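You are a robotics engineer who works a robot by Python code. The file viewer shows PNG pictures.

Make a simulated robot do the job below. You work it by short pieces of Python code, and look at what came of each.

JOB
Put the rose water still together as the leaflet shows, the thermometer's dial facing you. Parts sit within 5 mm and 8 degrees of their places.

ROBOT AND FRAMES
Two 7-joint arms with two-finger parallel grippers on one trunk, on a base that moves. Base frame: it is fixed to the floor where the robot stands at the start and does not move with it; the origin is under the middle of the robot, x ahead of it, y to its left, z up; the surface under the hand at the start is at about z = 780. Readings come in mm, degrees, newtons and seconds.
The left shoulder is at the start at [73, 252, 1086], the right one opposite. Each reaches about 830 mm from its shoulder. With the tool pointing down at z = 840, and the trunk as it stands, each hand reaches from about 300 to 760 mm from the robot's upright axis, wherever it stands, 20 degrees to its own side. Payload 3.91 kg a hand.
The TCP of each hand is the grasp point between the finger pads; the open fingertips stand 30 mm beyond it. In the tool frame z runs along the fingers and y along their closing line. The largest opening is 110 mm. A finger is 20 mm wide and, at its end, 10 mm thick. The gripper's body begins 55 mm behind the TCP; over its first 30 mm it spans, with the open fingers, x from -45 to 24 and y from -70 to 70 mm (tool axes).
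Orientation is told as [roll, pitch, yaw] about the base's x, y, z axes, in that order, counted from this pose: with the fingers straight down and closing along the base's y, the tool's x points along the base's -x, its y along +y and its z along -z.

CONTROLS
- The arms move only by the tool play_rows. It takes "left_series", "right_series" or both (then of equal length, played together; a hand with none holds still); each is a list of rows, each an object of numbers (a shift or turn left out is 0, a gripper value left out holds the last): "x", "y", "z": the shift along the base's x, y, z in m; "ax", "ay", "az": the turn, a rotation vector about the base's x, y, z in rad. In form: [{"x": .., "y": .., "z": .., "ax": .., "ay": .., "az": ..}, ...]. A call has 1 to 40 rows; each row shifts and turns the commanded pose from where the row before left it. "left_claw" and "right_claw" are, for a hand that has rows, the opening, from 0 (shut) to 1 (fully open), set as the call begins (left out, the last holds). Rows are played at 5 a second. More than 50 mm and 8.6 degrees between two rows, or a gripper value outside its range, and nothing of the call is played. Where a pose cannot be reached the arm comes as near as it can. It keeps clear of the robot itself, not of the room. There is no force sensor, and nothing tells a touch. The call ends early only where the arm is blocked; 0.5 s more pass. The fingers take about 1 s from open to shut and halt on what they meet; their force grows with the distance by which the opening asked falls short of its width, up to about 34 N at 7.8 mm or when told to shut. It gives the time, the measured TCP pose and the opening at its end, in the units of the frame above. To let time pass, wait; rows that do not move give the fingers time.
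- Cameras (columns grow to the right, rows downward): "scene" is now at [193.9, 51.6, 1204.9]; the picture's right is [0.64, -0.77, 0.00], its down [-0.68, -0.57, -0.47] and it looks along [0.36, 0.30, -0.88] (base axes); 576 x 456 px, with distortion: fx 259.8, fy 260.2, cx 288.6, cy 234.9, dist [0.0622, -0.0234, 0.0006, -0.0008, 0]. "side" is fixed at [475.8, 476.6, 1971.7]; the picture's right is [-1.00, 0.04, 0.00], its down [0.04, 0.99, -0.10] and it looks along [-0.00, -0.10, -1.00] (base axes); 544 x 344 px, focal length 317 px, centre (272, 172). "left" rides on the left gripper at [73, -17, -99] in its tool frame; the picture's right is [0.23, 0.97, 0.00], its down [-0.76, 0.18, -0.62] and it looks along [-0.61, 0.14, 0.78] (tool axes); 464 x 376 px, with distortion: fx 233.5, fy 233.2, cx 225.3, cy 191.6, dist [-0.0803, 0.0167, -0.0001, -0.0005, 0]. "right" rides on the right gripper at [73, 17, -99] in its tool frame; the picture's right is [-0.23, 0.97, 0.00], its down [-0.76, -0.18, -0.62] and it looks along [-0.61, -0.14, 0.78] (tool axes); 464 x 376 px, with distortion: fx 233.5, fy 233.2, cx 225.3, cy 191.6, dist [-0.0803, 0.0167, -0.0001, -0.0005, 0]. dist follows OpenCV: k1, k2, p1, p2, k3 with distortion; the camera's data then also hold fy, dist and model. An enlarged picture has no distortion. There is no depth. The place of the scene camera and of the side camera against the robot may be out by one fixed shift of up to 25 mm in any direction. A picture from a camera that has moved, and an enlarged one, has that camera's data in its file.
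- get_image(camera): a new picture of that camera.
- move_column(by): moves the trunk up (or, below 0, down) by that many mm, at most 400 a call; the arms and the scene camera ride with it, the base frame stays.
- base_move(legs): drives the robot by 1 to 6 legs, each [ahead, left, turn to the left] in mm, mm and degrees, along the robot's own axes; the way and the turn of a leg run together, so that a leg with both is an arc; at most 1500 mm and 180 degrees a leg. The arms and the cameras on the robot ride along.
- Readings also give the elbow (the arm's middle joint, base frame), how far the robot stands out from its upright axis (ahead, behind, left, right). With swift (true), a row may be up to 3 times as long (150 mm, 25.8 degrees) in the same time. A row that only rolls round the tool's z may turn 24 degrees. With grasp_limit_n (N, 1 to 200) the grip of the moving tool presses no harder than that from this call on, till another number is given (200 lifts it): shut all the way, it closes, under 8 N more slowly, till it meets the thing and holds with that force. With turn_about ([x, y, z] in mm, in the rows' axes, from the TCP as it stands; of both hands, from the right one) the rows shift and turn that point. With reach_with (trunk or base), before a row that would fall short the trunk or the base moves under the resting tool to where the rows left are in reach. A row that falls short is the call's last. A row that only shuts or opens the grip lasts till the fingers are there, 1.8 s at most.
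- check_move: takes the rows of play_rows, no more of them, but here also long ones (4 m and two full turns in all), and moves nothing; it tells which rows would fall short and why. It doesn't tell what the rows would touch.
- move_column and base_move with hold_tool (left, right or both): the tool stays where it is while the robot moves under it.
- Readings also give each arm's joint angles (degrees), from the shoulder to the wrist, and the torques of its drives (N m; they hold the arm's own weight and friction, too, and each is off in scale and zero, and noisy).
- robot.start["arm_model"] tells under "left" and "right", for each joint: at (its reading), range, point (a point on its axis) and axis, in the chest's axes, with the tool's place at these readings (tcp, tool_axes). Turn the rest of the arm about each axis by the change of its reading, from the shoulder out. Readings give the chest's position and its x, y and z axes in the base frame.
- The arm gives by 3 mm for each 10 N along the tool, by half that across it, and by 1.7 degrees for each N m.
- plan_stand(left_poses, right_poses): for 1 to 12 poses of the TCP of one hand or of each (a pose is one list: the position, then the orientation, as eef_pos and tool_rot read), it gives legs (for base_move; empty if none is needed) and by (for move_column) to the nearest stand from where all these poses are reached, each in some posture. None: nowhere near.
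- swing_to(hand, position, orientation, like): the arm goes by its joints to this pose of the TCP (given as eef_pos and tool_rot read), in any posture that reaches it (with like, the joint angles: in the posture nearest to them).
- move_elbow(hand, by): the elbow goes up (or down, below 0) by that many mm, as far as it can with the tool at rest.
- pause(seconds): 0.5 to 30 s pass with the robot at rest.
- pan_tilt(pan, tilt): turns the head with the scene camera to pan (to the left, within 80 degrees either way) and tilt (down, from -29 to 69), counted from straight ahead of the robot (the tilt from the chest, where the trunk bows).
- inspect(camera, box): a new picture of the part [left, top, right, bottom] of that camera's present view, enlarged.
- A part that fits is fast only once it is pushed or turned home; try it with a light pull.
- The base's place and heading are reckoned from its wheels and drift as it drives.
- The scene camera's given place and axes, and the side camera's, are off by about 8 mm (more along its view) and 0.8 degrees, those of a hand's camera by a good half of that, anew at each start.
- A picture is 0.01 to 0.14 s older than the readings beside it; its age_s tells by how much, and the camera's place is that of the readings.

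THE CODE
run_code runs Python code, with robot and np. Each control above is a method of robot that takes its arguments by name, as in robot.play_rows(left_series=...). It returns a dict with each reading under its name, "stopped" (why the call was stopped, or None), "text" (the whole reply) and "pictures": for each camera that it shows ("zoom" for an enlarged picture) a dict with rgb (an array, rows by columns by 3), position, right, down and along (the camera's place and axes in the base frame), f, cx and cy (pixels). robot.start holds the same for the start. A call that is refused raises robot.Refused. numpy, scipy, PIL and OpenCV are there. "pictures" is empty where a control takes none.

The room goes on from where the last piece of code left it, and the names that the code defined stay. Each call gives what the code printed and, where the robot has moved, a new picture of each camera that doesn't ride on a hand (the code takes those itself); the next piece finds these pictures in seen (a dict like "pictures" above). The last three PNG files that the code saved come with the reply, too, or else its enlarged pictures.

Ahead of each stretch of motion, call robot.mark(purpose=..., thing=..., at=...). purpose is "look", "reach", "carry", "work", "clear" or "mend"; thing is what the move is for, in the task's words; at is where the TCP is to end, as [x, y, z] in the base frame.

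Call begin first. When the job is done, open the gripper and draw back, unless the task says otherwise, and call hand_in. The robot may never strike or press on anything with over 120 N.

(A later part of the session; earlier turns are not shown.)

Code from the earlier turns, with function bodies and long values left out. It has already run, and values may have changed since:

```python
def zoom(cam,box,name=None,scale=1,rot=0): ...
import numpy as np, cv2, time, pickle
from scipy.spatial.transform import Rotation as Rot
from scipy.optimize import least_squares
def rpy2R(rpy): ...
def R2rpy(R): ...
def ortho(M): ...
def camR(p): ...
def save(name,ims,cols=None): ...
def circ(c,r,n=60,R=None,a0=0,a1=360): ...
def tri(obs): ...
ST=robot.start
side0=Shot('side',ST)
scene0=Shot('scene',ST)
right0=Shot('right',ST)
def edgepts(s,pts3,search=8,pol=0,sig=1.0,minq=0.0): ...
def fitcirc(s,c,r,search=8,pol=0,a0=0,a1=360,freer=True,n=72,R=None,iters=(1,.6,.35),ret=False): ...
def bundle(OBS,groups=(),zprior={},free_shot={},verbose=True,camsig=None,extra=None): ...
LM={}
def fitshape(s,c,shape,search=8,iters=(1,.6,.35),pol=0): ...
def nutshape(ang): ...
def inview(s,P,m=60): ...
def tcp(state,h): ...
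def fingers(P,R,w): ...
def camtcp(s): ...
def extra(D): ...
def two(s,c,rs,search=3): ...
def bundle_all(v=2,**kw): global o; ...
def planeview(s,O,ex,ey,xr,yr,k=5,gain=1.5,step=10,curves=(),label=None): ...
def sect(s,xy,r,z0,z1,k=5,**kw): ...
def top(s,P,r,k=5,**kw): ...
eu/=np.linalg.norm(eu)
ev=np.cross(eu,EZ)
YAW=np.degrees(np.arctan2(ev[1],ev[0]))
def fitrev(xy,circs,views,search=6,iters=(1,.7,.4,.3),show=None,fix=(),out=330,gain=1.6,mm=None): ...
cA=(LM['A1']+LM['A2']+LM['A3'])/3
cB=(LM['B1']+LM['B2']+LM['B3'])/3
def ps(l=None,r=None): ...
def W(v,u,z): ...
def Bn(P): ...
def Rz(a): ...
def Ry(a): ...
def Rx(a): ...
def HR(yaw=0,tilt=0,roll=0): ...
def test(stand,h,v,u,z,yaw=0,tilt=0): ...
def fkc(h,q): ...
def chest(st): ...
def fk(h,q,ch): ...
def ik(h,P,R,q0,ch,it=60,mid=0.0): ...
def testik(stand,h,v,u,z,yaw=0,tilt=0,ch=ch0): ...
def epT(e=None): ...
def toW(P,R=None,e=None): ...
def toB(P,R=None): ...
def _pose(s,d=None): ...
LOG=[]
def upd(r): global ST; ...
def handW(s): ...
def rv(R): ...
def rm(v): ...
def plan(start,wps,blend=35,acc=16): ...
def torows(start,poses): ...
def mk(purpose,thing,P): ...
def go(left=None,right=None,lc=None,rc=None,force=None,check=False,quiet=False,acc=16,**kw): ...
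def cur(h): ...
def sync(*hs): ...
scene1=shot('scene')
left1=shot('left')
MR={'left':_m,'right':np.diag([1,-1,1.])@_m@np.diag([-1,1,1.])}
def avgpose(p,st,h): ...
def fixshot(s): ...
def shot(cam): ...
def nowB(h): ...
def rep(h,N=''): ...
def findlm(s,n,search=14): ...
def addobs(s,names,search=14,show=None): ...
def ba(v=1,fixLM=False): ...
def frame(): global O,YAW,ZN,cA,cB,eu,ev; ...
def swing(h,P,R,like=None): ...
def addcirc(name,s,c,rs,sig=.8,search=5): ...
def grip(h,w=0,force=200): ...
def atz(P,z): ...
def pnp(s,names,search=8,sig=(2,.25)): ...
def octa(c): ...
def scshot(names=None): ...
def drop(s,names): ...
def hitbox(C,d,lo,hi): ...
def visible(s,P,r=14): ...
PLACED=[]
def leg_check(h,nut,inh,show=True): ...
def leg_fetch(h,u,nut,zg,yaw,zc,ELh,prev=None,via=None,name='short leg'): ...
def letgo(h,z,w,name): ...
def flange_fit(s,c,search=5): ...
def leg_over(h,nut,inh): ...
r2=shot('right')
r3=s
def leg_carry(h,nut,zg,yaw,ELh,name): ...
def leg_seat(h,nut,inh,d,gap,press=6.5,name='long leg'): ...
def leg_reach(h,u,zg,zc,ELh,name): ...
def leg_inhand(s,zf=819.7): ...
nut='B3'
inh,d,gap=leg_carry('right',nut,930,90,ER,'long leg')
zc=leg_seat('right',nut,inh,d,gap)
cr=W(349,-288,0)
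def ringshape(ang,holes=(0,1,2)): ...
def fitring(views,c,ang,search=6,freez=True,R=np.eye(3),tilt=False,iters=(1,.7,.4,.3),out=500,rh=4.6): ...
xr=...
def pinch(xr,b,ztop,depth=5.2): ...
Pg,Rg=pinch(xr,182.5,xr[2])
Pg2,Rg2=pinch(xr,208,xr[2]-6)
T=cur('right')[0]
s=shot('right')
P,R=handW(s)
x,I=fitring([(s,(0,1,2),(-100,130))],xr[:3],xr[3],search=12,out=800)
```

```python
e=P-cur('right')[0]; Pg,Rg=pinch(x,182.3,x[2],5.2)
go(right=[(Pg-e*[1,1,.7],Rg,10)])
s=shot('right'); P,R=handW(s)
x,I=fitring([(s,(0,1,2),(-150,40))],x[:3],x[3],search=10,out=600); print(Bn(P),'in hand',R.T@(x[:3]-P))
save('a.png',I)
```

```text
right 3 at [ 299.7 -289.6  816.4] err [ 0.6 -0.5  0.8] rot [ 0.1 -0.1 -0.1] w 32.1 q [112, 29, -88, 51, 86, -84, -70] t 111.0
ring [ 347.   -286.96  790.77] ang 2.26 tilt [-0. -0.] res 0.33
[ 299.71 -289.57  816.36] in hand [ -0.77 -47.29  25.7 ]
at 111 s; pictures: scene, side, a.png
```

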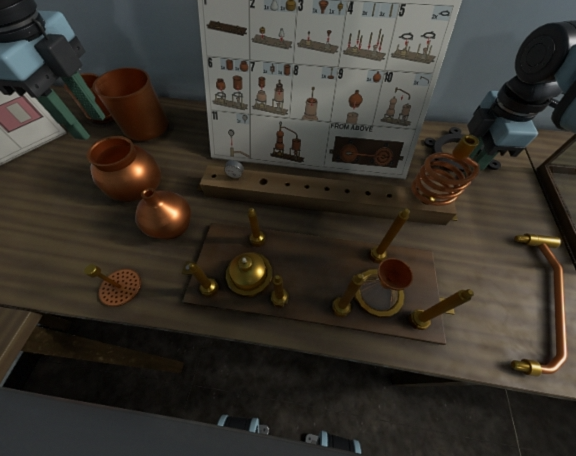

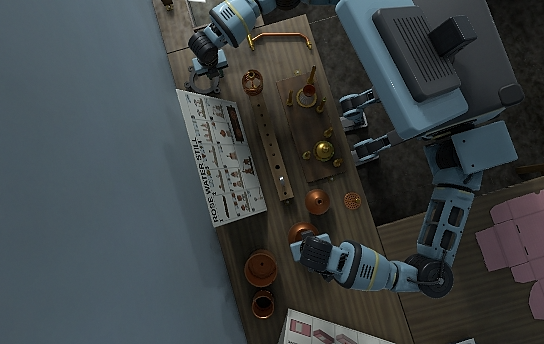

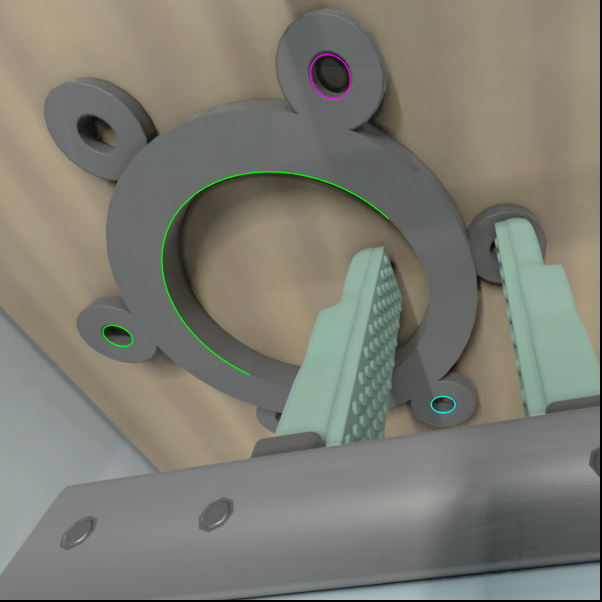

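```python
T,Rc=cur('right')
go(right=[(T+Rc@[0,.6,.7],None,2)],quiet=True)
grip('right',0,200)
s=shot('right'); P,R=handW(s)
x,I=fitring([(s,(0,1,2),(-150,40))],x[:3],x[3],search=10,out=500,tilt=True); print(Bn(P),'in hand',R.T@(x[:3]-P))
def ringR(x,R=np.eye(3)): return rm(np.radians([x[4],x[5],0]))@R@Rz(x[3])
inh=R.T@(x[:3]-P); inR=R.T@ringR(x)
mk('carry','support ring',W(-48,105,906))
T=cur('right')[0]
go(right=[(atz(T,850),None,14)])
s=shot('right'); P,R=handW(s); c=P+R@inh
x2,I2=fitring([(s,(0,1,2),(-150,40))],c,x[3],search=10,out=600,tilt=True); print(Bn(P),'in hand',R.T@(x2[:3]-P))
save('a.png',I+I2)
```

```text
right  at [ 299.4 -289.1  816.7] err [0.8 0.1 1.9] rot [ 0.1 -0.2  0.1] w 14.9 q [112, 29, -88, 52, 86, -84, -70] t 111.8
ring [ 346.82 -286.24  790.91] ang 3.04 tilt [ 1.92 -0.57] res 0.38
[ 299.43 -289.05  816.71] in hand [ -0.84 -47.39  25.93]
right 3 at [ 300.3 -288.2  850.5] err [1.4 1.1 0.5] rot [ 0.  0. -0.] w 14.8 q [115, 29, -87, 53, 86, -87, -69] t 112.8
ring [ 347.91 -285.08  825.16] ang 2.68 tilt [-0.26  0.1 ] res 0.44
[ 300.31 -288.22  850.52] in hand [ -1.24 -47.69  25.36]
at 113 s; pictures: scene, side, a.png
```

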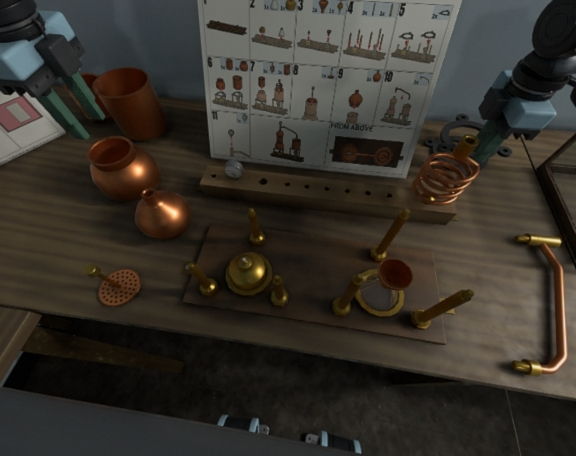

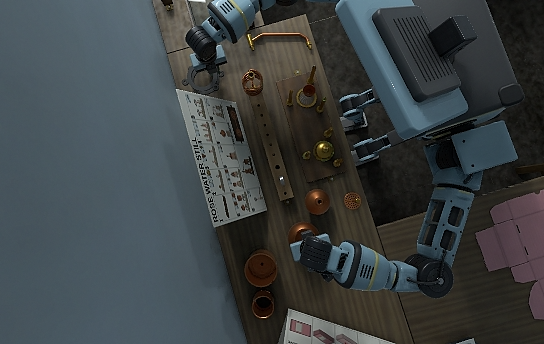

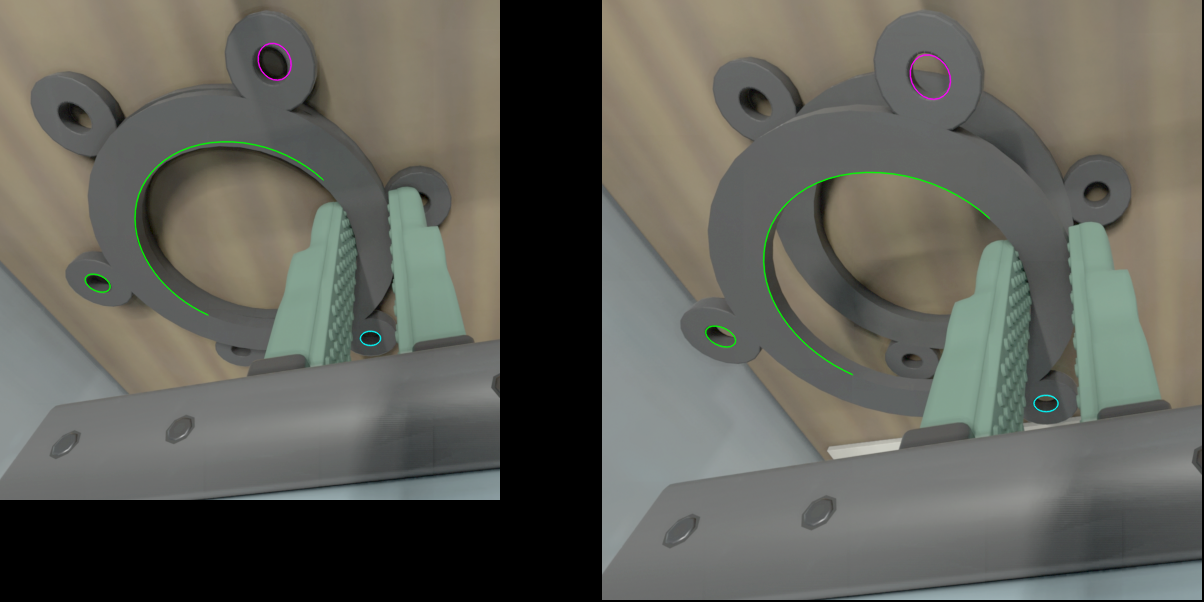

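```python
inh=R.T@(x2[:3]-P); dang=x2[3]-YAW
Rt=Rz(-dang)@cur('right')[1]
tg=atz(cA,0)-atz(Rt@inh,0); print(Bn(tg))
T=cur('right')[0]
go(right=[(atz(T-25*ev,1000),None,35,50),(W(110,-265,1000),Rt,40,70),(atz(tg,1000),None,40,40),(atz(tg,925),None,22)])
s=shot('right'); P,R=handW(s); rs=s
sc=scshot(['SR'])
save('a.png',s.look(P+R@inh,210,out=1000,asp=.8,gain=1.7))
```

```text
[-47.7  104.09   0.  ]
right 24 at [-47.7 104.5 924.5] err [-0.1  0.4 -0.5] rot [0.1 0.1 0.1] w 14.8 q [128, -4, -90, 107, 97, -87, 20] t 118.0
pnp scene ['SR'] [ 0.32  0.84 -0.22  0.07 -0.01  0.04] maxres 0.0
at 118 s; pictures: scene, side, a.png
```

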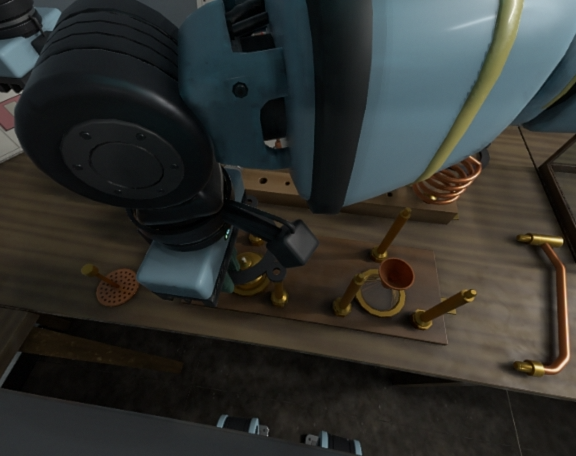

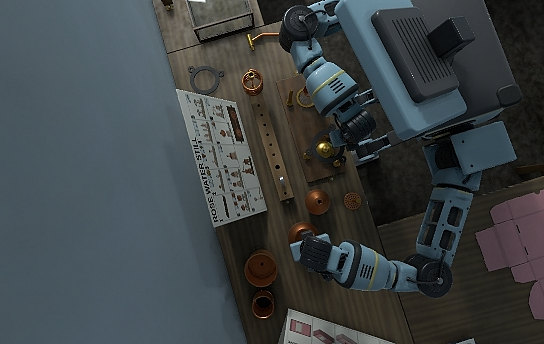

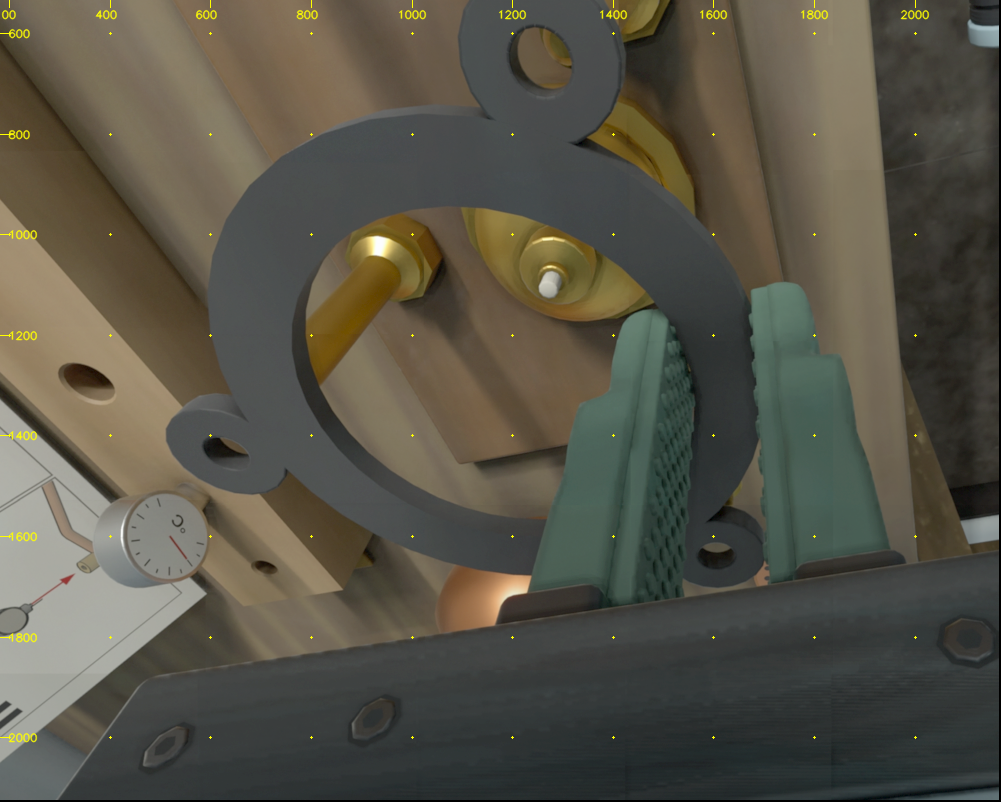

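```python
def ringsil(s,c,Rt,t=6,lugs=(0,1,2),skip=None,rl=12.0,ri=41.,ro=56.):
    """silhouette polylines of a ring whose top centre is c"""
    C=Rt.T@(s.pose()[0]-c); out=[]
    def arcs(p,r,convex,keep):
        th=np.radians(np.arange(0,360,360/max(48,int(r*4)))); n=np.c_[np.cos(th),np.sin(th),0*th]; q=p+r*n
        d=C-q; f=(np.sum(d*n,1)/np.linalg.norm(d,axis=1))*(1 if convex else -1)
        q[f>0,2]=-t
        Wp=c+q@Rt.T
        ok=keep(q)&np.array([visible1(s,w) for w in Wp]); 
        lab=np.where(ok,np.where(f>0,1,2),0); i0=0
        for i in range(1,len(th)+1):
            if i==len(th) or lab[i]!=lab[i0]:
                if lab[i0] and i-i0>=4: out.append(q[i0:i])
                i0=i
    Ls=[66*np.array([np.cos(k*2*np.pi/3),np.sin(k*2*np.pi/3),0]) for k in range(3)]
    for k in lugs: arcs(Ls[k],rl,True,lambda q:np.hypot(q[:,0],q[:,1])>63)
    arcs(np.zeros(3),ri,False,lambda q:np.ones(len(q),bool))
    arcs(np.zeros(3),ro,True,lambda q:np.min([np.linalg.norm((q-L)[:,:2],axis=1) for L in Ls],0)>17)
    return out
def visible1(s,p):
    if s.cam not in MR: return inview(s,p,30)
    if not hasattr(s,'_v'):
        H,R=handW(s); w=s.state[s.cam+'_grip_width']/2
        s._v=(H,R,R.T@(s.pose()[0]-H),[(np.array(a),np.array(b)) for a,b in [([-45,-72,-140],[26,72,-54]),([-12.5,w-2,-55],[12.5,w+19,32]),([-12.5,-w-19,-55],[12.5,-w+2,32])]])
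    H,R,C,bx=s._v; d=R.T@(p-H)-C+1e-6
    return inview(s,p,30) and not any(hitbox(C,d,a,b) for a,b in bx)
def fitrigid(views,c,Rt,search=8,sig=(3,3,3,3,3,3),iters=(1,.7,.4,.3),ed=1.2):
    """views: (shot, polylines in the part's frame). Fits shift and turn of the part"""
    x=np.zeros(6); mv=lambda x,p:c+x[:3]+p@(rm(np.radians(x[3:]))@Rt).T
    for f in iters:
        E=[[edgepts(s,mv(x,p),max(search*f,2),sig=ed) for p in ps] for s,ps in views]; sc_=max(.7,search*f/5)
        V=[(s,np.vstack(ps),np.vstack([e[0] for e in Ev]),np.vstack([e[1] for e in Ev]),np.concatenate([e[2] for e in Ev]),s.pose()) for (s,ps),Ev in zip(views,E)]
        def res(x):
            r=np.concatenate([np.minimum(val/(np.percentile(val,50)+1e-6),1)*np.sum((s.proj(mv(x,p),po)-e)*nn,1) for s,p,e,nn,val,po in V])
            return np.r_[np.sign(r)*sc_*np.sqrt(np.log1p((r/sc_)**2)),x/np.array(sig)]
        o=least_squares(res,x); x=o.x
    return c+x[:3],rm(np.radians(x[3:]))@Rt,np.median(np.abs(o.fun))
def ringfit(s,c,Rt,out=700,sig=(3,3,3,3,3,3),**kw):
    for k in range(2):
        ps=ringsil(s,c,Rt,**kw); c,Rt,q=fitrigid([(s,ps)],c,Rt,search=10 if k==0 else 4,sig=sig)
    e=Rot.from_matrix(Rz(-YAW)@Rt).as_euler('xyz',degrees=True); print('ring',Bn(c),'rpy',e,'res %.2f'%q)
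    return c,Rt,s.look(c,200,out=out,asp=.8,gain=1.7,grid=False,curves=[c+p@Rt.T for p in ps])
s=rs
for t in (5,6,7): c,Rr,im=ringfit(s,P+R@inh,Rz(YAW),t=t)
c,Rr,im=ringfit(s,P+R@inh,Rz(YAW),t=6)
sh=[p for p in nutshape(36.3)[:8] if p.mean(0)@(s.pose()[0]-LM['A3'])>-800]
n,q=fitshape(s,LM['A3'],nutshape(36.3)[:8],search=10); print('A3',Bn(n),Bn(LM['A3']),q)
w,q=fitshape(s,atz(cA,837.8),[circ([0,0,0],9.95)],search=10); print('wick',Bn(w),q)
sd=shot('side'); 
tipsA=[atz(LM[k],ZN+85) for k in ('A1','A2','A3')]
save('a.png',[im,sd.look(atz(cA,890),190,out=560,gain=1.8,grid=False,pts=tipsA)])
save('b.png',[sc.look(atz(LM[k],ZN+125),30,out=250,gain=1.6,grid=False,curves=[circ(atz(LM[k],ZN+125),2.5),circ(atz(LM[k],ZN+114),6.5)]) for k in ('B1','B2','B3')]+[sc.look(atz(LM['A2'],ZN+90),40,out=250,gain=1.9,grid=False,curves=[circ(atz(LM['A2'],ZN+85),2.5),circ(atz(LM['A2'],ZN+74),6.5)])])
```

```text
ring [  0.03 105.61 898.58] rpy [ 0.1   0.14 -0.04] res 0.34
ring [  0.31 105.67 898.45] rpy [ 0.21  0.29 -0.12] res 0.24
ring [  0.74 105.83 897.84] rpy [ 0.3  -0.01  0.  ] res 0.38
ring [  0.31 105.67 898.45] rpy [ 0.21  0.29 -0.12] res 0.24
A3 [ 65.34 105.11 800.9 ] [ 65.94 105.   800.9 ] 0.22651224027762978
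wick [ -0.55 105.32 837.8 ] 0.3479235521784405
at 118 s; pictures: a.png, b.png
```

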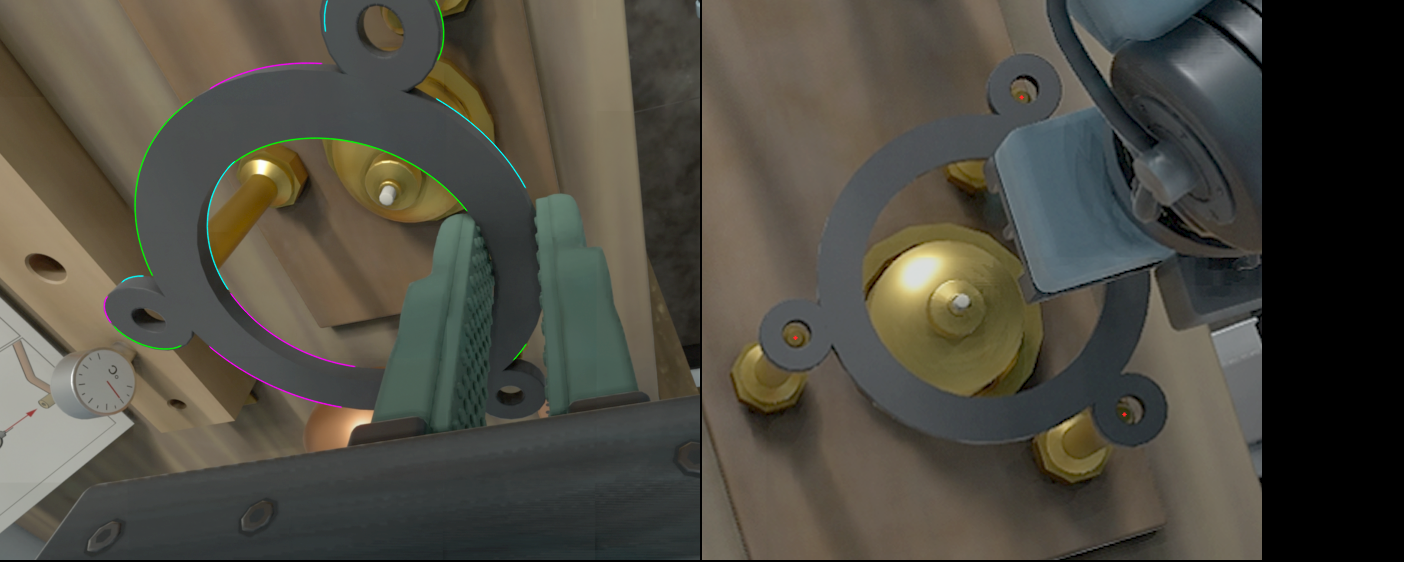

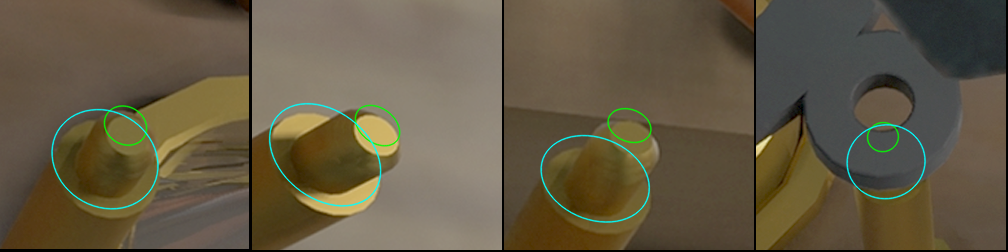

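```python
def tips_eyes(sd,st,zt,c,Rr):
    I=[]; D=[]; Q=[]
    for k,nm in zip((0,1,2),('3','1','2')):
        p=c+Rr@(66*np.array([np.cos(k*2*np.pi/3),np.sin(k*2*np.pi/3),0]))
        e,q=fitshape(sd,p,[circ([0,0,0],12,48,a0=YAW+120*k-110,a1=YAW+120*k+110),circ([0,0,0],5.0,30)],search=3)
        t,q2=fitshape(sd,atz(LM[st+nm],zt),[circ([0,0,0],2.6,24)],search=2.5)
        print(st+nm,'eye',Bn(e)[:2],'tip',Bn(t)[:2],'nut',Bn(LM[st+nm])[:2]); D.append((t-e)[:2]); Q.append(e[:2]-c[:2])
        I.append(sd.look(p,30,out=260,gain=1.8,grid=False,curves=[circ(e,12),circ(t,2.6),circ(e,5)]))
    return np.array(D),I
D,I=tips_eyes(sd,'A',ZN+84,c,Rr); print(D.mean(0)); save('a.png',I)
```

```text
A3 eye [ 67.08 105.18] tip [ 65.36 105.9 ] nut [ 65.94 105.  ]
A1 eye [-32.65 162.52] tip [-33.21 161.8 ] nut [-32.96 162.21]
A2 eye [-32.26  47.55] tip [-33.6   47.94] nut [-32.97  47.86]
[-1.2  -0.17]
at 118 s; pictures: a.png
```

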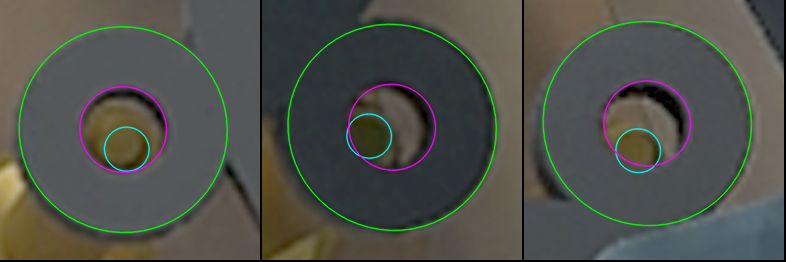

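```python
T=cur('right')[0]-1.0*ev-.2*eu; inh=R.T@(c-P); inR=R.T@Rr
go(right=[(atz(T,921),None,4,2),(atz(T,904.5),None,4)]); print(ST['right_joint torques'],LOG[-2]['right_joint torques'])
s=shot('right'); P,R=handW(s)
c,Rr,im=ringfit(s,P+R@inh,R@inR); print('in hand',R.T@(c-P),inh)
sc=scshot(['SR'])
save('a.png',[im,sc.look(atz(LM['A2'],ZN+78),50,out=400,gain=1.9,grid=False)])
```

```text
right 6 at [-48.  104.3 904.9] err [0.6 0.6 0.4] rot [ 0.2 -0.1  0.1] w 14.8 q [126, -4, -92, 107, 94, -86, 21] t 119.6
[13.59, -0.02, 6.26, -0.16, -0.18, -0.1, 0.17] [13.37, 0.29, 6.77, -0.37, -0.22, -0.17, 0.21]
ring [  0.11 105.44 879.04] rpy [-0.15  0.23 -0.26] res 0.23
in hand [ -1.27 -48.07  25.91] [ -1.37 -48.06  25.92]
pnp scene ['SR'] [ 0.76  1.86 -0.43  0.14 -0.04  0.09] maxres 0.1
at 120 s; pictures: scene, side, a.png
```

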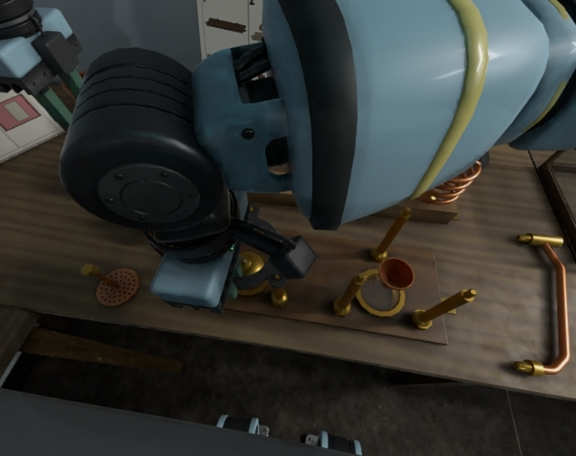

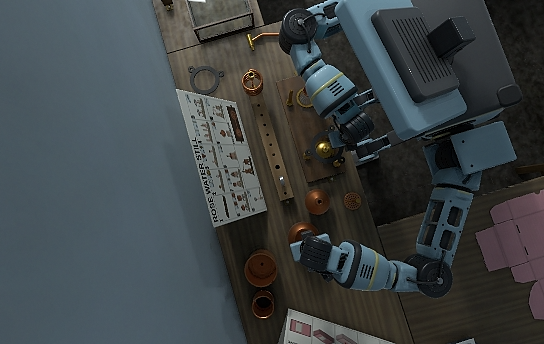

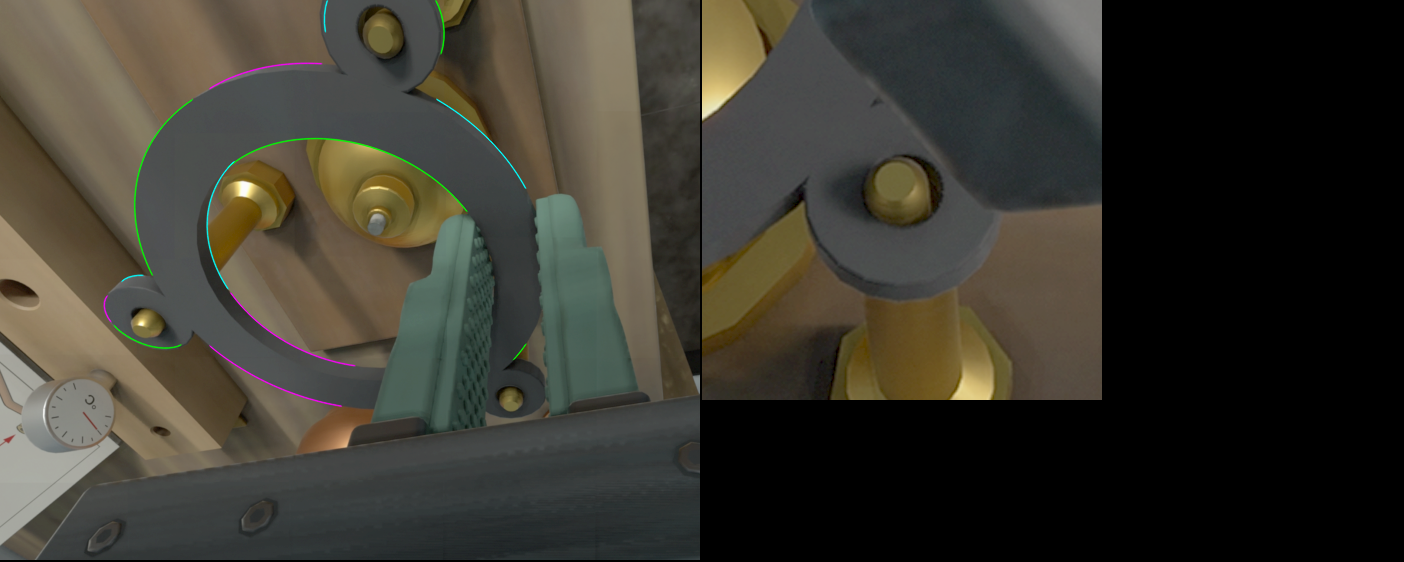

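```python
mk('work','support ring',atz(T,904))
go(right=[(atz(T,901),None,3)]); print(ST['right_joint torques'])
s=shot('right'); P,R=handW(s)
c,Rr,im=ringfit(s,P+R@inh,R@inR); print('in hand',R.T@(c-P),inh)
```

```text
right 2 at [-48.6 104.8 904.4] err [-0.1  0.9  3.4] rot [ 0.4 -0.3  0.1] w 14.8 q [126, -4, -92, 107, 94, -86, 21] t 120.2
[11.03, -0.18, 4.16, -0.49, -0.18, -0.01, 0.07]
ring [ -0.44 105.89 878.94] rpy [ 0.1  -0.2  -0.34] res 0.24
in hand [ -1.22 -48.03  25.76] [ -1.37 -48.06  25.92]
at 120 s; pictures: scene, side, 1388_zoom.png, 1389_zoom.png, 1390_zoom.png
```

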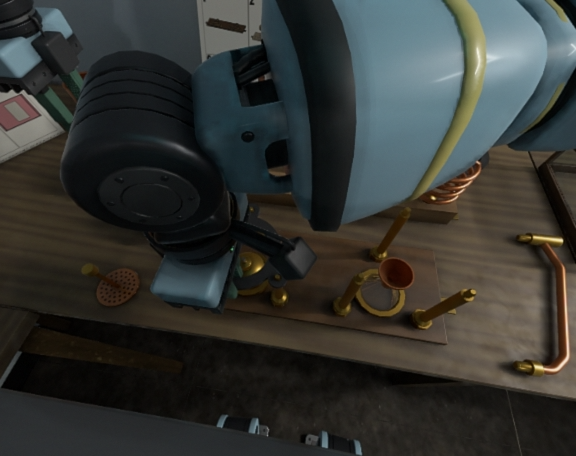

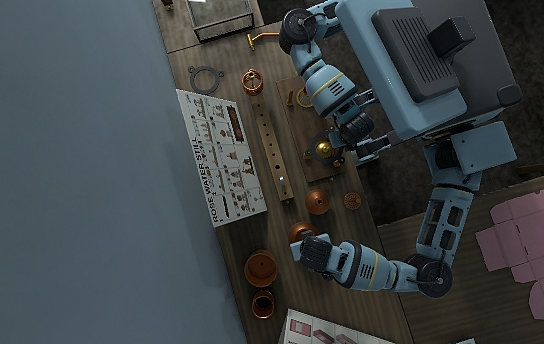

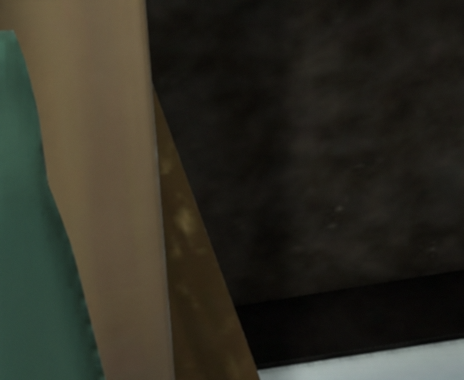

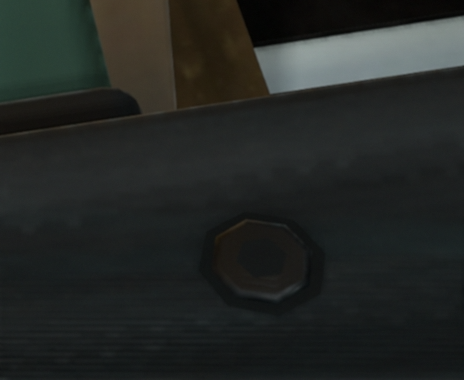

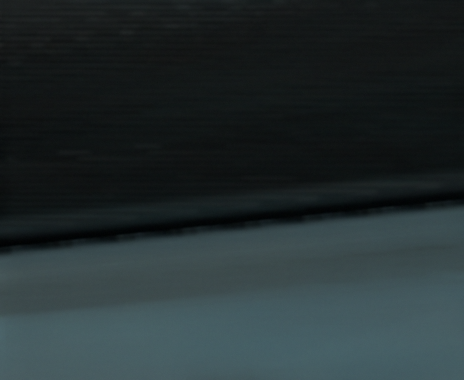

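```python
ZRA=878.9
letgo('right',904.4,32,'support ring')
T=cur('right')[0]; xr2=np.r_[W(347.6,-287,785.2),YAW+61]
Pg,Rg=pinch(xr2,208,785.2); mk('reach','support ring',Pg)
go(right=[(atz(T,985),None,30,30),(W(60,-250,985),None,48,70),(W(190,-310,940),HR(108),48,50),(atz(Pg,870),Rg,40,25),(atz(Pg,832),None,20)])
s=shot('right'); P,R=handW(s)
c,Rr,im=ringfit(s,xr2[:3],Rz(xr2[3]),sig=(3,3,3,.1,.1,3)); print(Bn(P))
save('a.png',im)
```

```text
right 21 at [ 306.3 -309.9  832.2] err [1.3 0.1 0.2] rot [-0.1 -0.  -0. ] w 31.8 q [113, 29, -85, 47, 84, -86, -99] t 125.5
ring [ 347.22 -286.51  785.09] rpy [-0.02 -0.07 62.65] res 0.20
[ 306.28 -309.86  832.17]
at 126 s; pictures: scene, side, a.png
```

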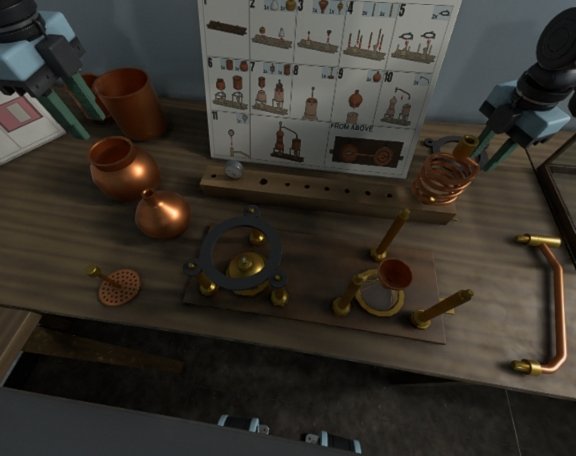

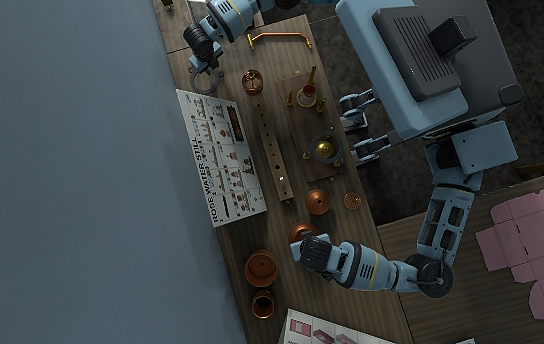

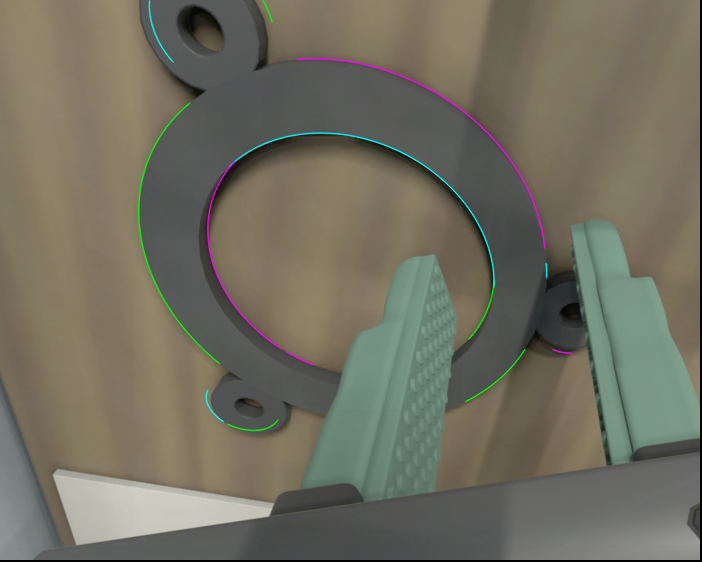

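```python
best=None
for a in (59.5,60.3,61,61.7):
    R1=Rz(YAW+a); ps=[p for p in ringsil(s,c,R1) if np.hypot(*p[0,:2])>60]
    c1,R1,q=fitrigid([(s,ps)],c,R1,search=6,sig=(.02,.02,.02,.01,.01,3)); a1=np.degrees(np.arctan2(R1[1,0],R1[0,0]))-YAW; print(a,a1,q)
    if best is None or q<best[0]: best=(q,R1)
c,Rr,im=ringfit(s,c,best[1],sig=(3,3,3,.1,.1,.3),out=500)
e=P-cur('right')[0]; Pg,Rg=pinch(np.r_[c,0],208,c[2],5.0)
go(right=[(Pg-e*[.8,.8,0],Rg,10)])
grip('right',0,200)
s=shot('right'); P,R=handW(s)
c,Rr,im2=ringfit(s,c,Rr,out=500); print('in hand',R.T@(c-P))
save('a.png',[im,im2])
```

```text
59.5 59.896633246974986 0.5659648875605133
60.3 60.552585239202685 0.5638990054715092
61 60.842631259869805 0.6310839560099262
61.7 61.942151303281065 0.47422357723099995
ring [ 347.22 -286.5   785.07] rpy [-0.03 -0.1  63.74] res 0.23
right 3 at [ 304.  -307.8  810.3] err [0.  1.1 0.2] rot [-0.1  0.  -0.1] w 31.8 q [112, 28, -88, 47, 86, -83, -99] t 126.6
right  at [ 304.  -308.2  810.4] err [0.1 0.9 0.3] rot [-0.1  0.  -0.1] w 15.9 q [112, 29, -88, 47, 86, -83, -99] t 127.1
ring [ 346.15 -285.17  784.72] rpy [-0.02 -0.09 65.05] res 0.25
in hand [ -0.65 -48.02  25.58]
at 127 s; pictures: scene, side, a.png
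```

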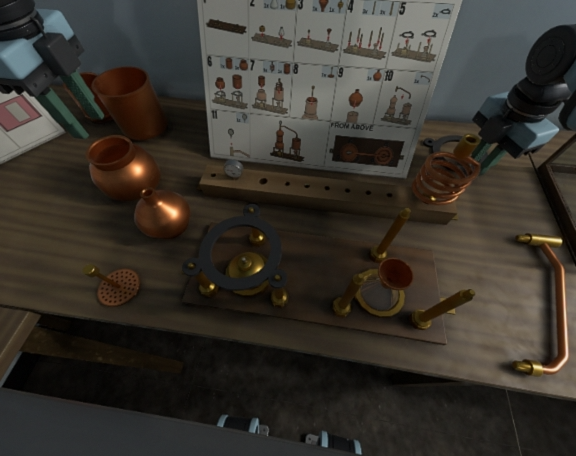

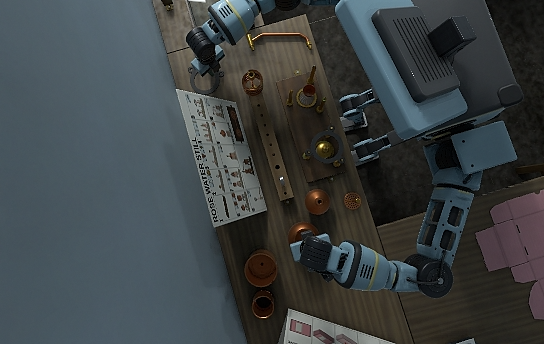

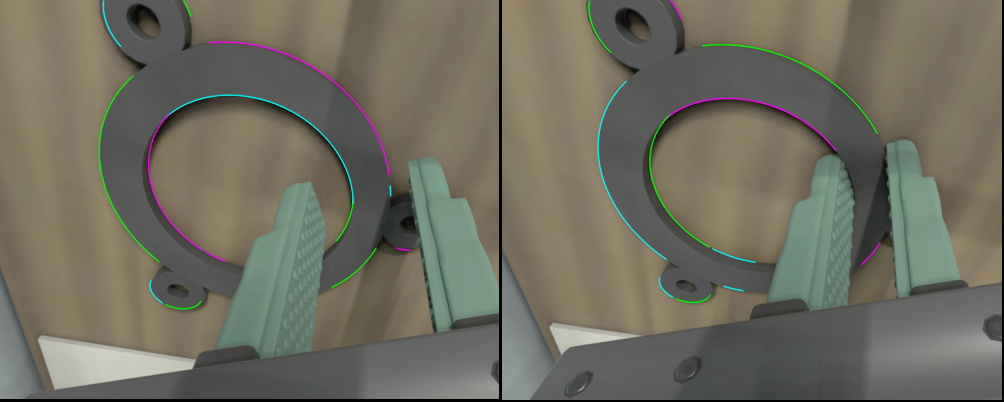

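```python
c,Rr,im2=ringfit(s,c,Rr,out=500)
inh=R.T@(c-P); inR=R.T@Rr; a=np.degrees(np.arctan2(Rr[1,0],Rr[0,0]))-YAW
Rt=Rz(120-a)@cur('right')[1]; tg=atz(cB,0)-atz(Rt@inh,0); print(Bn(tg),120-a)
T=cur('right')[0]; mk('carry','support ring',atz(tg,944))
go(right=[(atz(T,840),None,14,0),(atz(T-25*ev,1003),None,35,50),(W(140,-290,1003),Rz(15)@cur('right')[1],40,70),(atz(tg,1003),Rt,40,25),(atz(tg,963),None,20)])
s=shot('right'); P,R=handW(s)
c,Rr,im=ringfit(s,P+R@inh,R@inR); c,Rr,im=ringfit(s,c,Rr); print('in hand',R.T@(c-P),inh)
sd=shot('side'); sc=scshot(['SL'])
save('a.png',[im,sd.look(atz(cB,930),190,out=560,gain=1.8,grid=False,pts=[atz(LM[k],ZN+124) for k in ('B1','B2','B3')])])
```

```text
ring [ 346.15 -285.17  784.72] rpy [-0.02 -0.09 65.05] res 0.25
[  -5.25 -152.76    0.  ] 54.95214521486696
right 20 at [  -4.2 -151.9  963.1] err [0.8 1.1 0.1] rot [-0.2  0.2 -0.2] w 15.8 q [124, 44, -80, 132, 100, -97, -84] t 131.5
ring [   1.13 -104.27  937.24] rpy [  0.26  -0.11 119.88] res 0.25
ring [   1.13 -104.27  937.24] rpy [  0.26  -0.11 119.88] res 0.25
in hand [ -0.61 -48.03  25.64] [ -0.65 -48.02  25.57]
pnp scene ['SL'] [ 0.28  0.67  0.44  0.07 -0.03  0.  ] maxres 0.0
at 131 s; pictures: scene, side, a.png
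```

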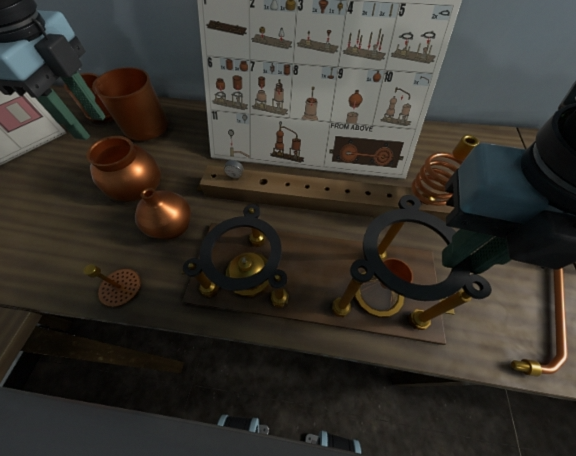

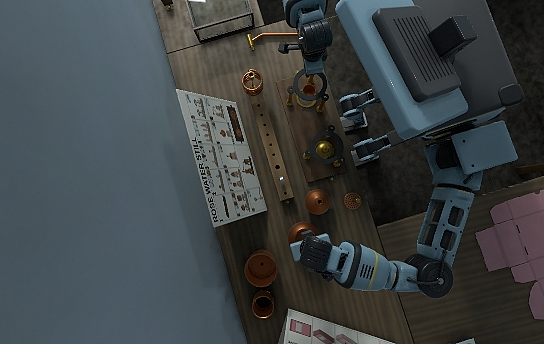

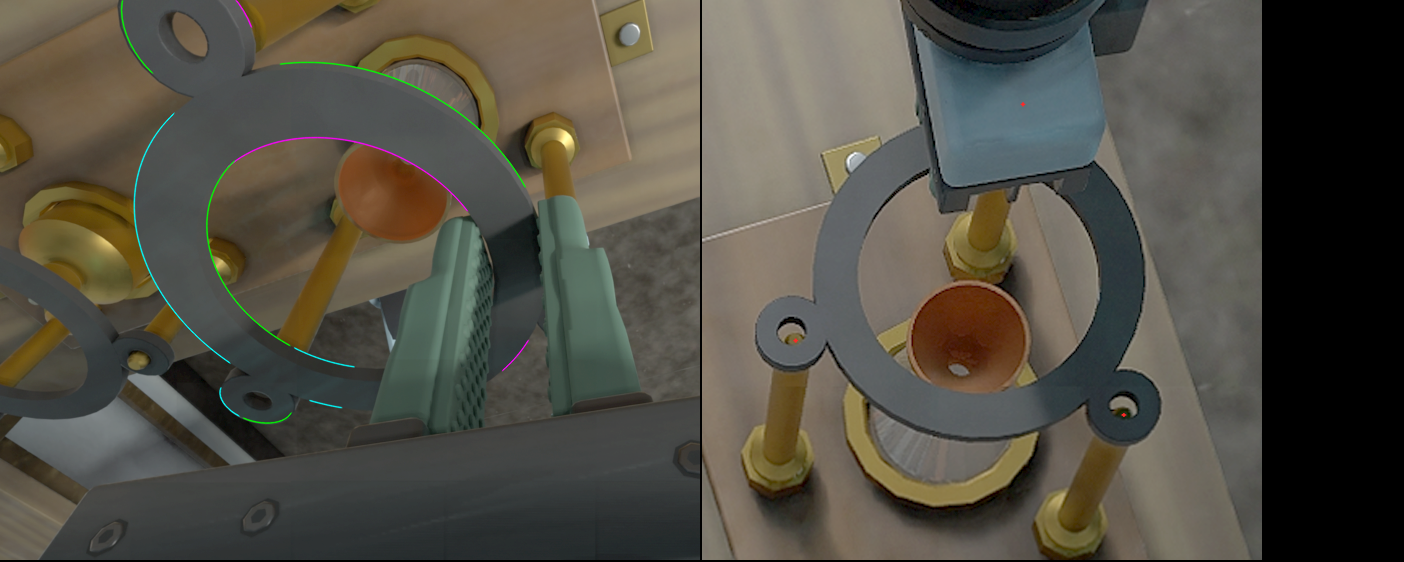

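```python
n,q=fitshape(s,LM['B2'],[p for p in nutshape(36.3)[:8] if p.mean(0)@ev>-4],search=10); print('B2',Bn(n)-Bn(LM['B2']),q)
n2,q=findlm(s,'SR',10); print('SR',Bn(n2)-Bn(LM['SR']),q)
D,I=tips_eyes(sd,'B',ZN+124,c,Rz(YAW)); 
I+=[sc.look(atz(LM[k],ZN+128),40,out=260,gain=1.9,grid=False,curves=[circ(atz(LM[k],ZN+124),2.5),circ(atz(LM[k],ZN+112),6.5),circ(c+LM[k]-cB,12)]) for k in ('B3','B1','B2')]
save('a.png',I,3)
```

```text
B2 [-1.12  0.3   0.  ] 0.2918573713481623
SR [-1.26  0.34  0.  ] 0.26847032689928235
B3 eye [  68.25 -104.46] tip [  66.69 -105.56] nut [  65.97 -104.98]
B1 eye [-31.28 -46.98] tip [-32.88 -48.19] nut [-32.97 -47.88]
B2 eye [ -32.68 -163.16] tip [ -33.93 -163.32] nut [ -33.01 -162.21]
at 131 s; pictures: a.png
```

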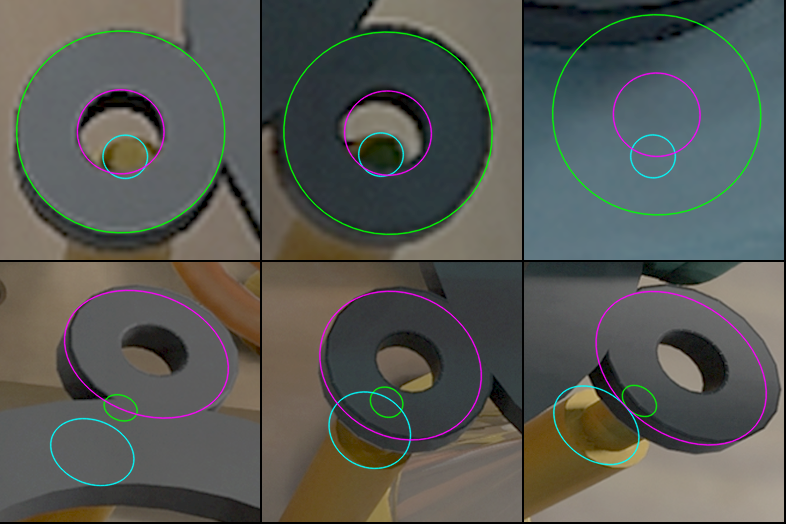

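```python
T=cur('right')[0]-1.9*ev-.8*eu; inh=R.T@(c-P); inR=R.T@Rr
go(right=[(atz(T,960),None,4,2),(atz(T,941.8),None,4)]); print(ST['right_joint torques'],LOG[-2]['right_joint torques'])
s=shot('right'); P,R=handW(s)
c,Rr,im=ringfit(s,P+R@inh,R@inR,out=600); print('in hand',R.T@(c-P),inh)
sc=scshot(['SL'])
save('a.png',[im,sc.look(atz(cB,915),190,out=600,asp=.8,gain=1.9,grid=False)])
```

```text
right 6 at [  -6.6 -153.2  944.3] err [0.5 0.5 2.5] rot [ 0.1 -0.  -0.3] w 15.8 q [122, 45, -82, 133, 97, -96, -84] t 132.9
[11.09, -0.31, 4.1, -0.65, 0.09, -0.27, 0.1] [12.52, -0.41, 5.73, -0.67, -0.13, 0.01, 0.18]
ring [  -1.   -105.45  918.68] rpy [ -0.01  -0.13 119.76] res 0.24
in hand [ -0.58 -48.02  25.7 ] [ -0.61 -48.03  25.64]
pnp scene ['SL'] [ 1.06  1.04  0.82  0.11 -0.09 -0.02] maxres 0.1
at 133 s; pictures: scene, side, a.png
```

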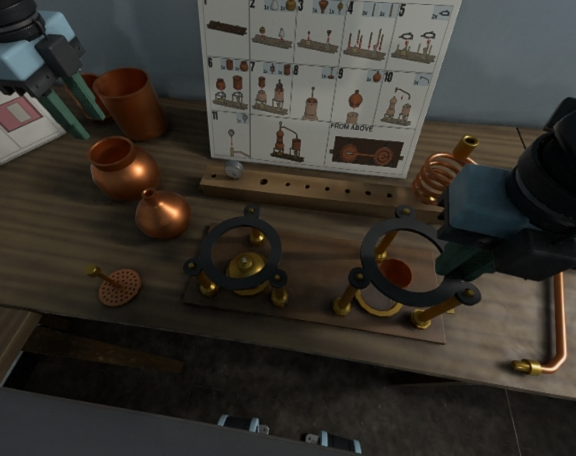

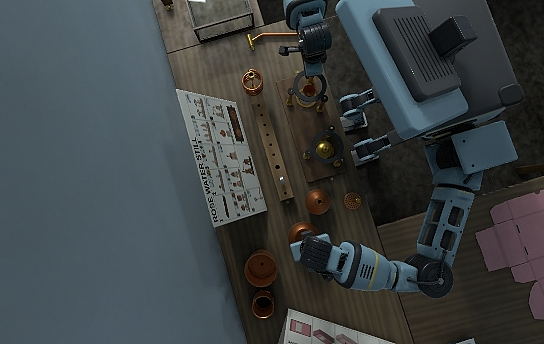

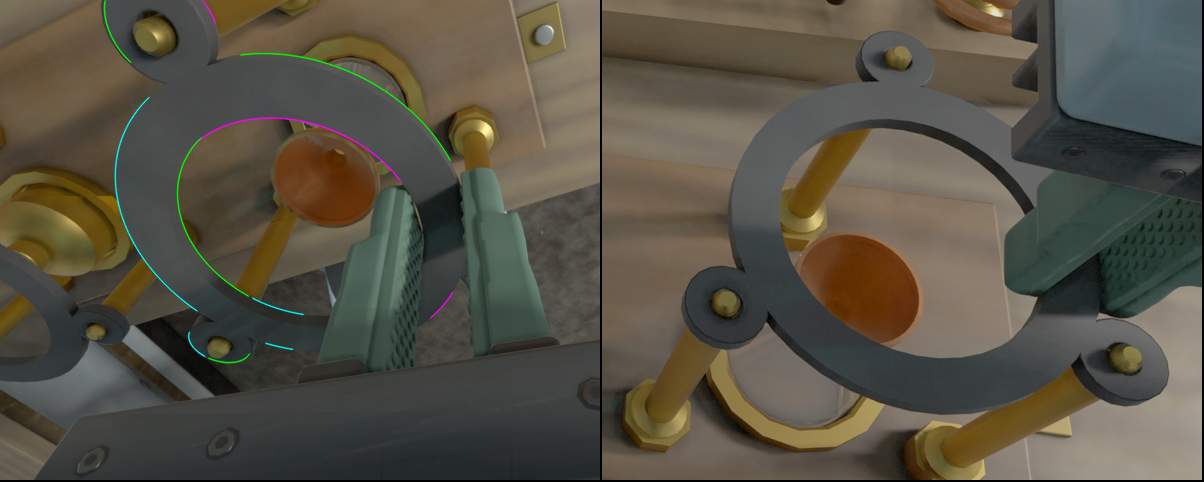

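```python
ZRB=918.8
l11=shot('left'); P,R=handW(l11); print(Bn(P))
xp,I=fitrev(W(164,383,0),[(38,867),(33.3,867)],[(l11,0,(180,100)),(l11,1,None),(scene1,0,(180,110)),(scene1,1,None),(side0,0,None),(left1,0,(180,100)),(left1,1,None)],show='pot',search=8,out=330); print(Bn(xp[:2]))
save('a.png',I)
save('b.png',[sect(scene1,xp,65,735,895,4,gain=2),sect(scene1,W(332,431.5,0),65,735,915,3.6,gain=2.4)])
```

```text
[163.62 384.54 945.54]
pot xy [389.61 603.02] r,z [[37.9, 868.7], [32.8, 867.3]] res 0.14
[164.14 382.09]
at 133 s; pictures: a.png, b.png
```

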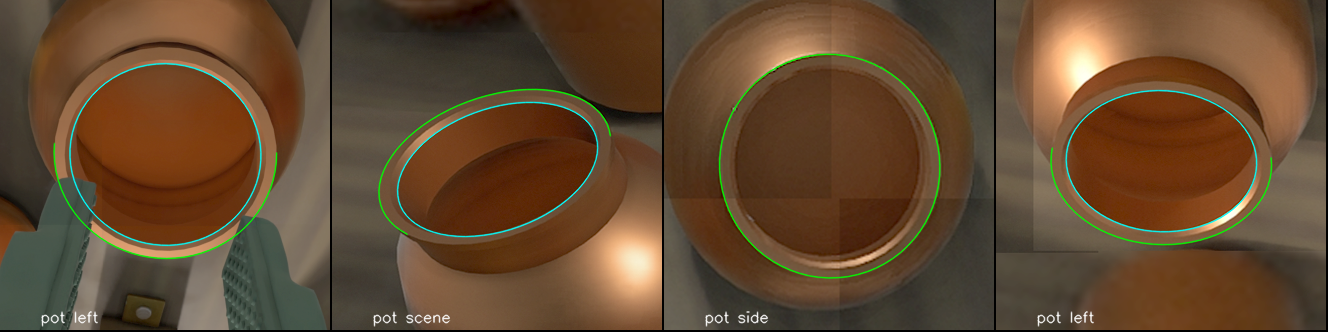

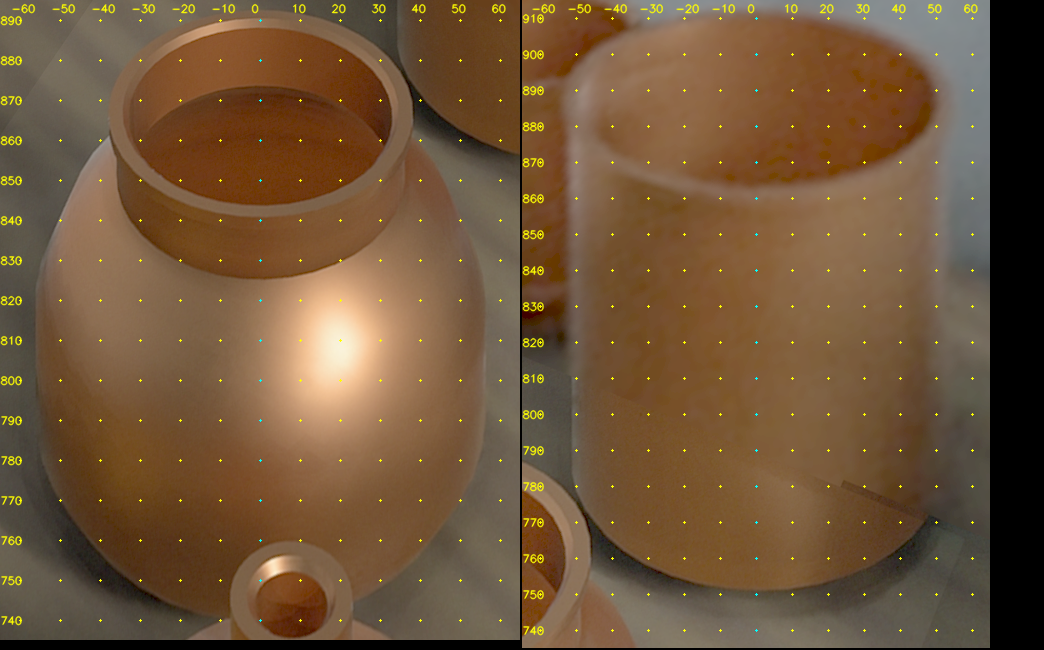

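```python
letgo('right',944.3,30,'support ring')
T=cur('right')[0]; pp=atz(xp,0); EL=np.array([-.7,1.3,0])
mk('reach','pot',atz(pp,884))
go(right=[(atz(T,1005),None,30,25),(W(180,-187,1005),HR(90),40)],left=[(atz(pp-EL,925),None,10),(atz(pp-EL,884),None,14)],lc=98)
grip('left',0,200)
s=shot('left'); P,R=handW(s)
x,I=fitrev(pp,[(32.8,867.3),(37.9,868.7)],[(s,0,(0,130)),(s,1,(180,45))],show='pot',search=10,fix=(3,5),out=600); inh=R.T@(np.r_[x[:2],868.7]-P); print(Bn(x[:2]),inh)
save('a.png',I)
```

```text
left 16 at [164.  381.9 884.6] err [-0.8  1.1  0.6] rot [-0.2  0.1 -0.1] w 98.5 q [112, 60, -80, 95, 86, -92, -56] t 137.2
right 16 at [ 181.3 -187.4 1005. ] err [ 1.4 -0.  -0. ] rot [ 0.2  0.  -0.2] w 30.3 q [129, 36, -85, 90, 98, -100, -35] t 137.2
left  at [164.1 381.9 884.7] err [-0.7  1.1  0.7] rot [-0.2  0.1  0. ] w 74.3 q [112, 60, -80, 95, 86, -92, -56] t 138.2
pot xy [389.91 602.04] r,z [[32.9, 867.3], [38.0, 868.7]] res 0.21
[164.19 381.06] [-0.81  0.1  16.01]
at 138 s; pictures: scene, side, a.png
```

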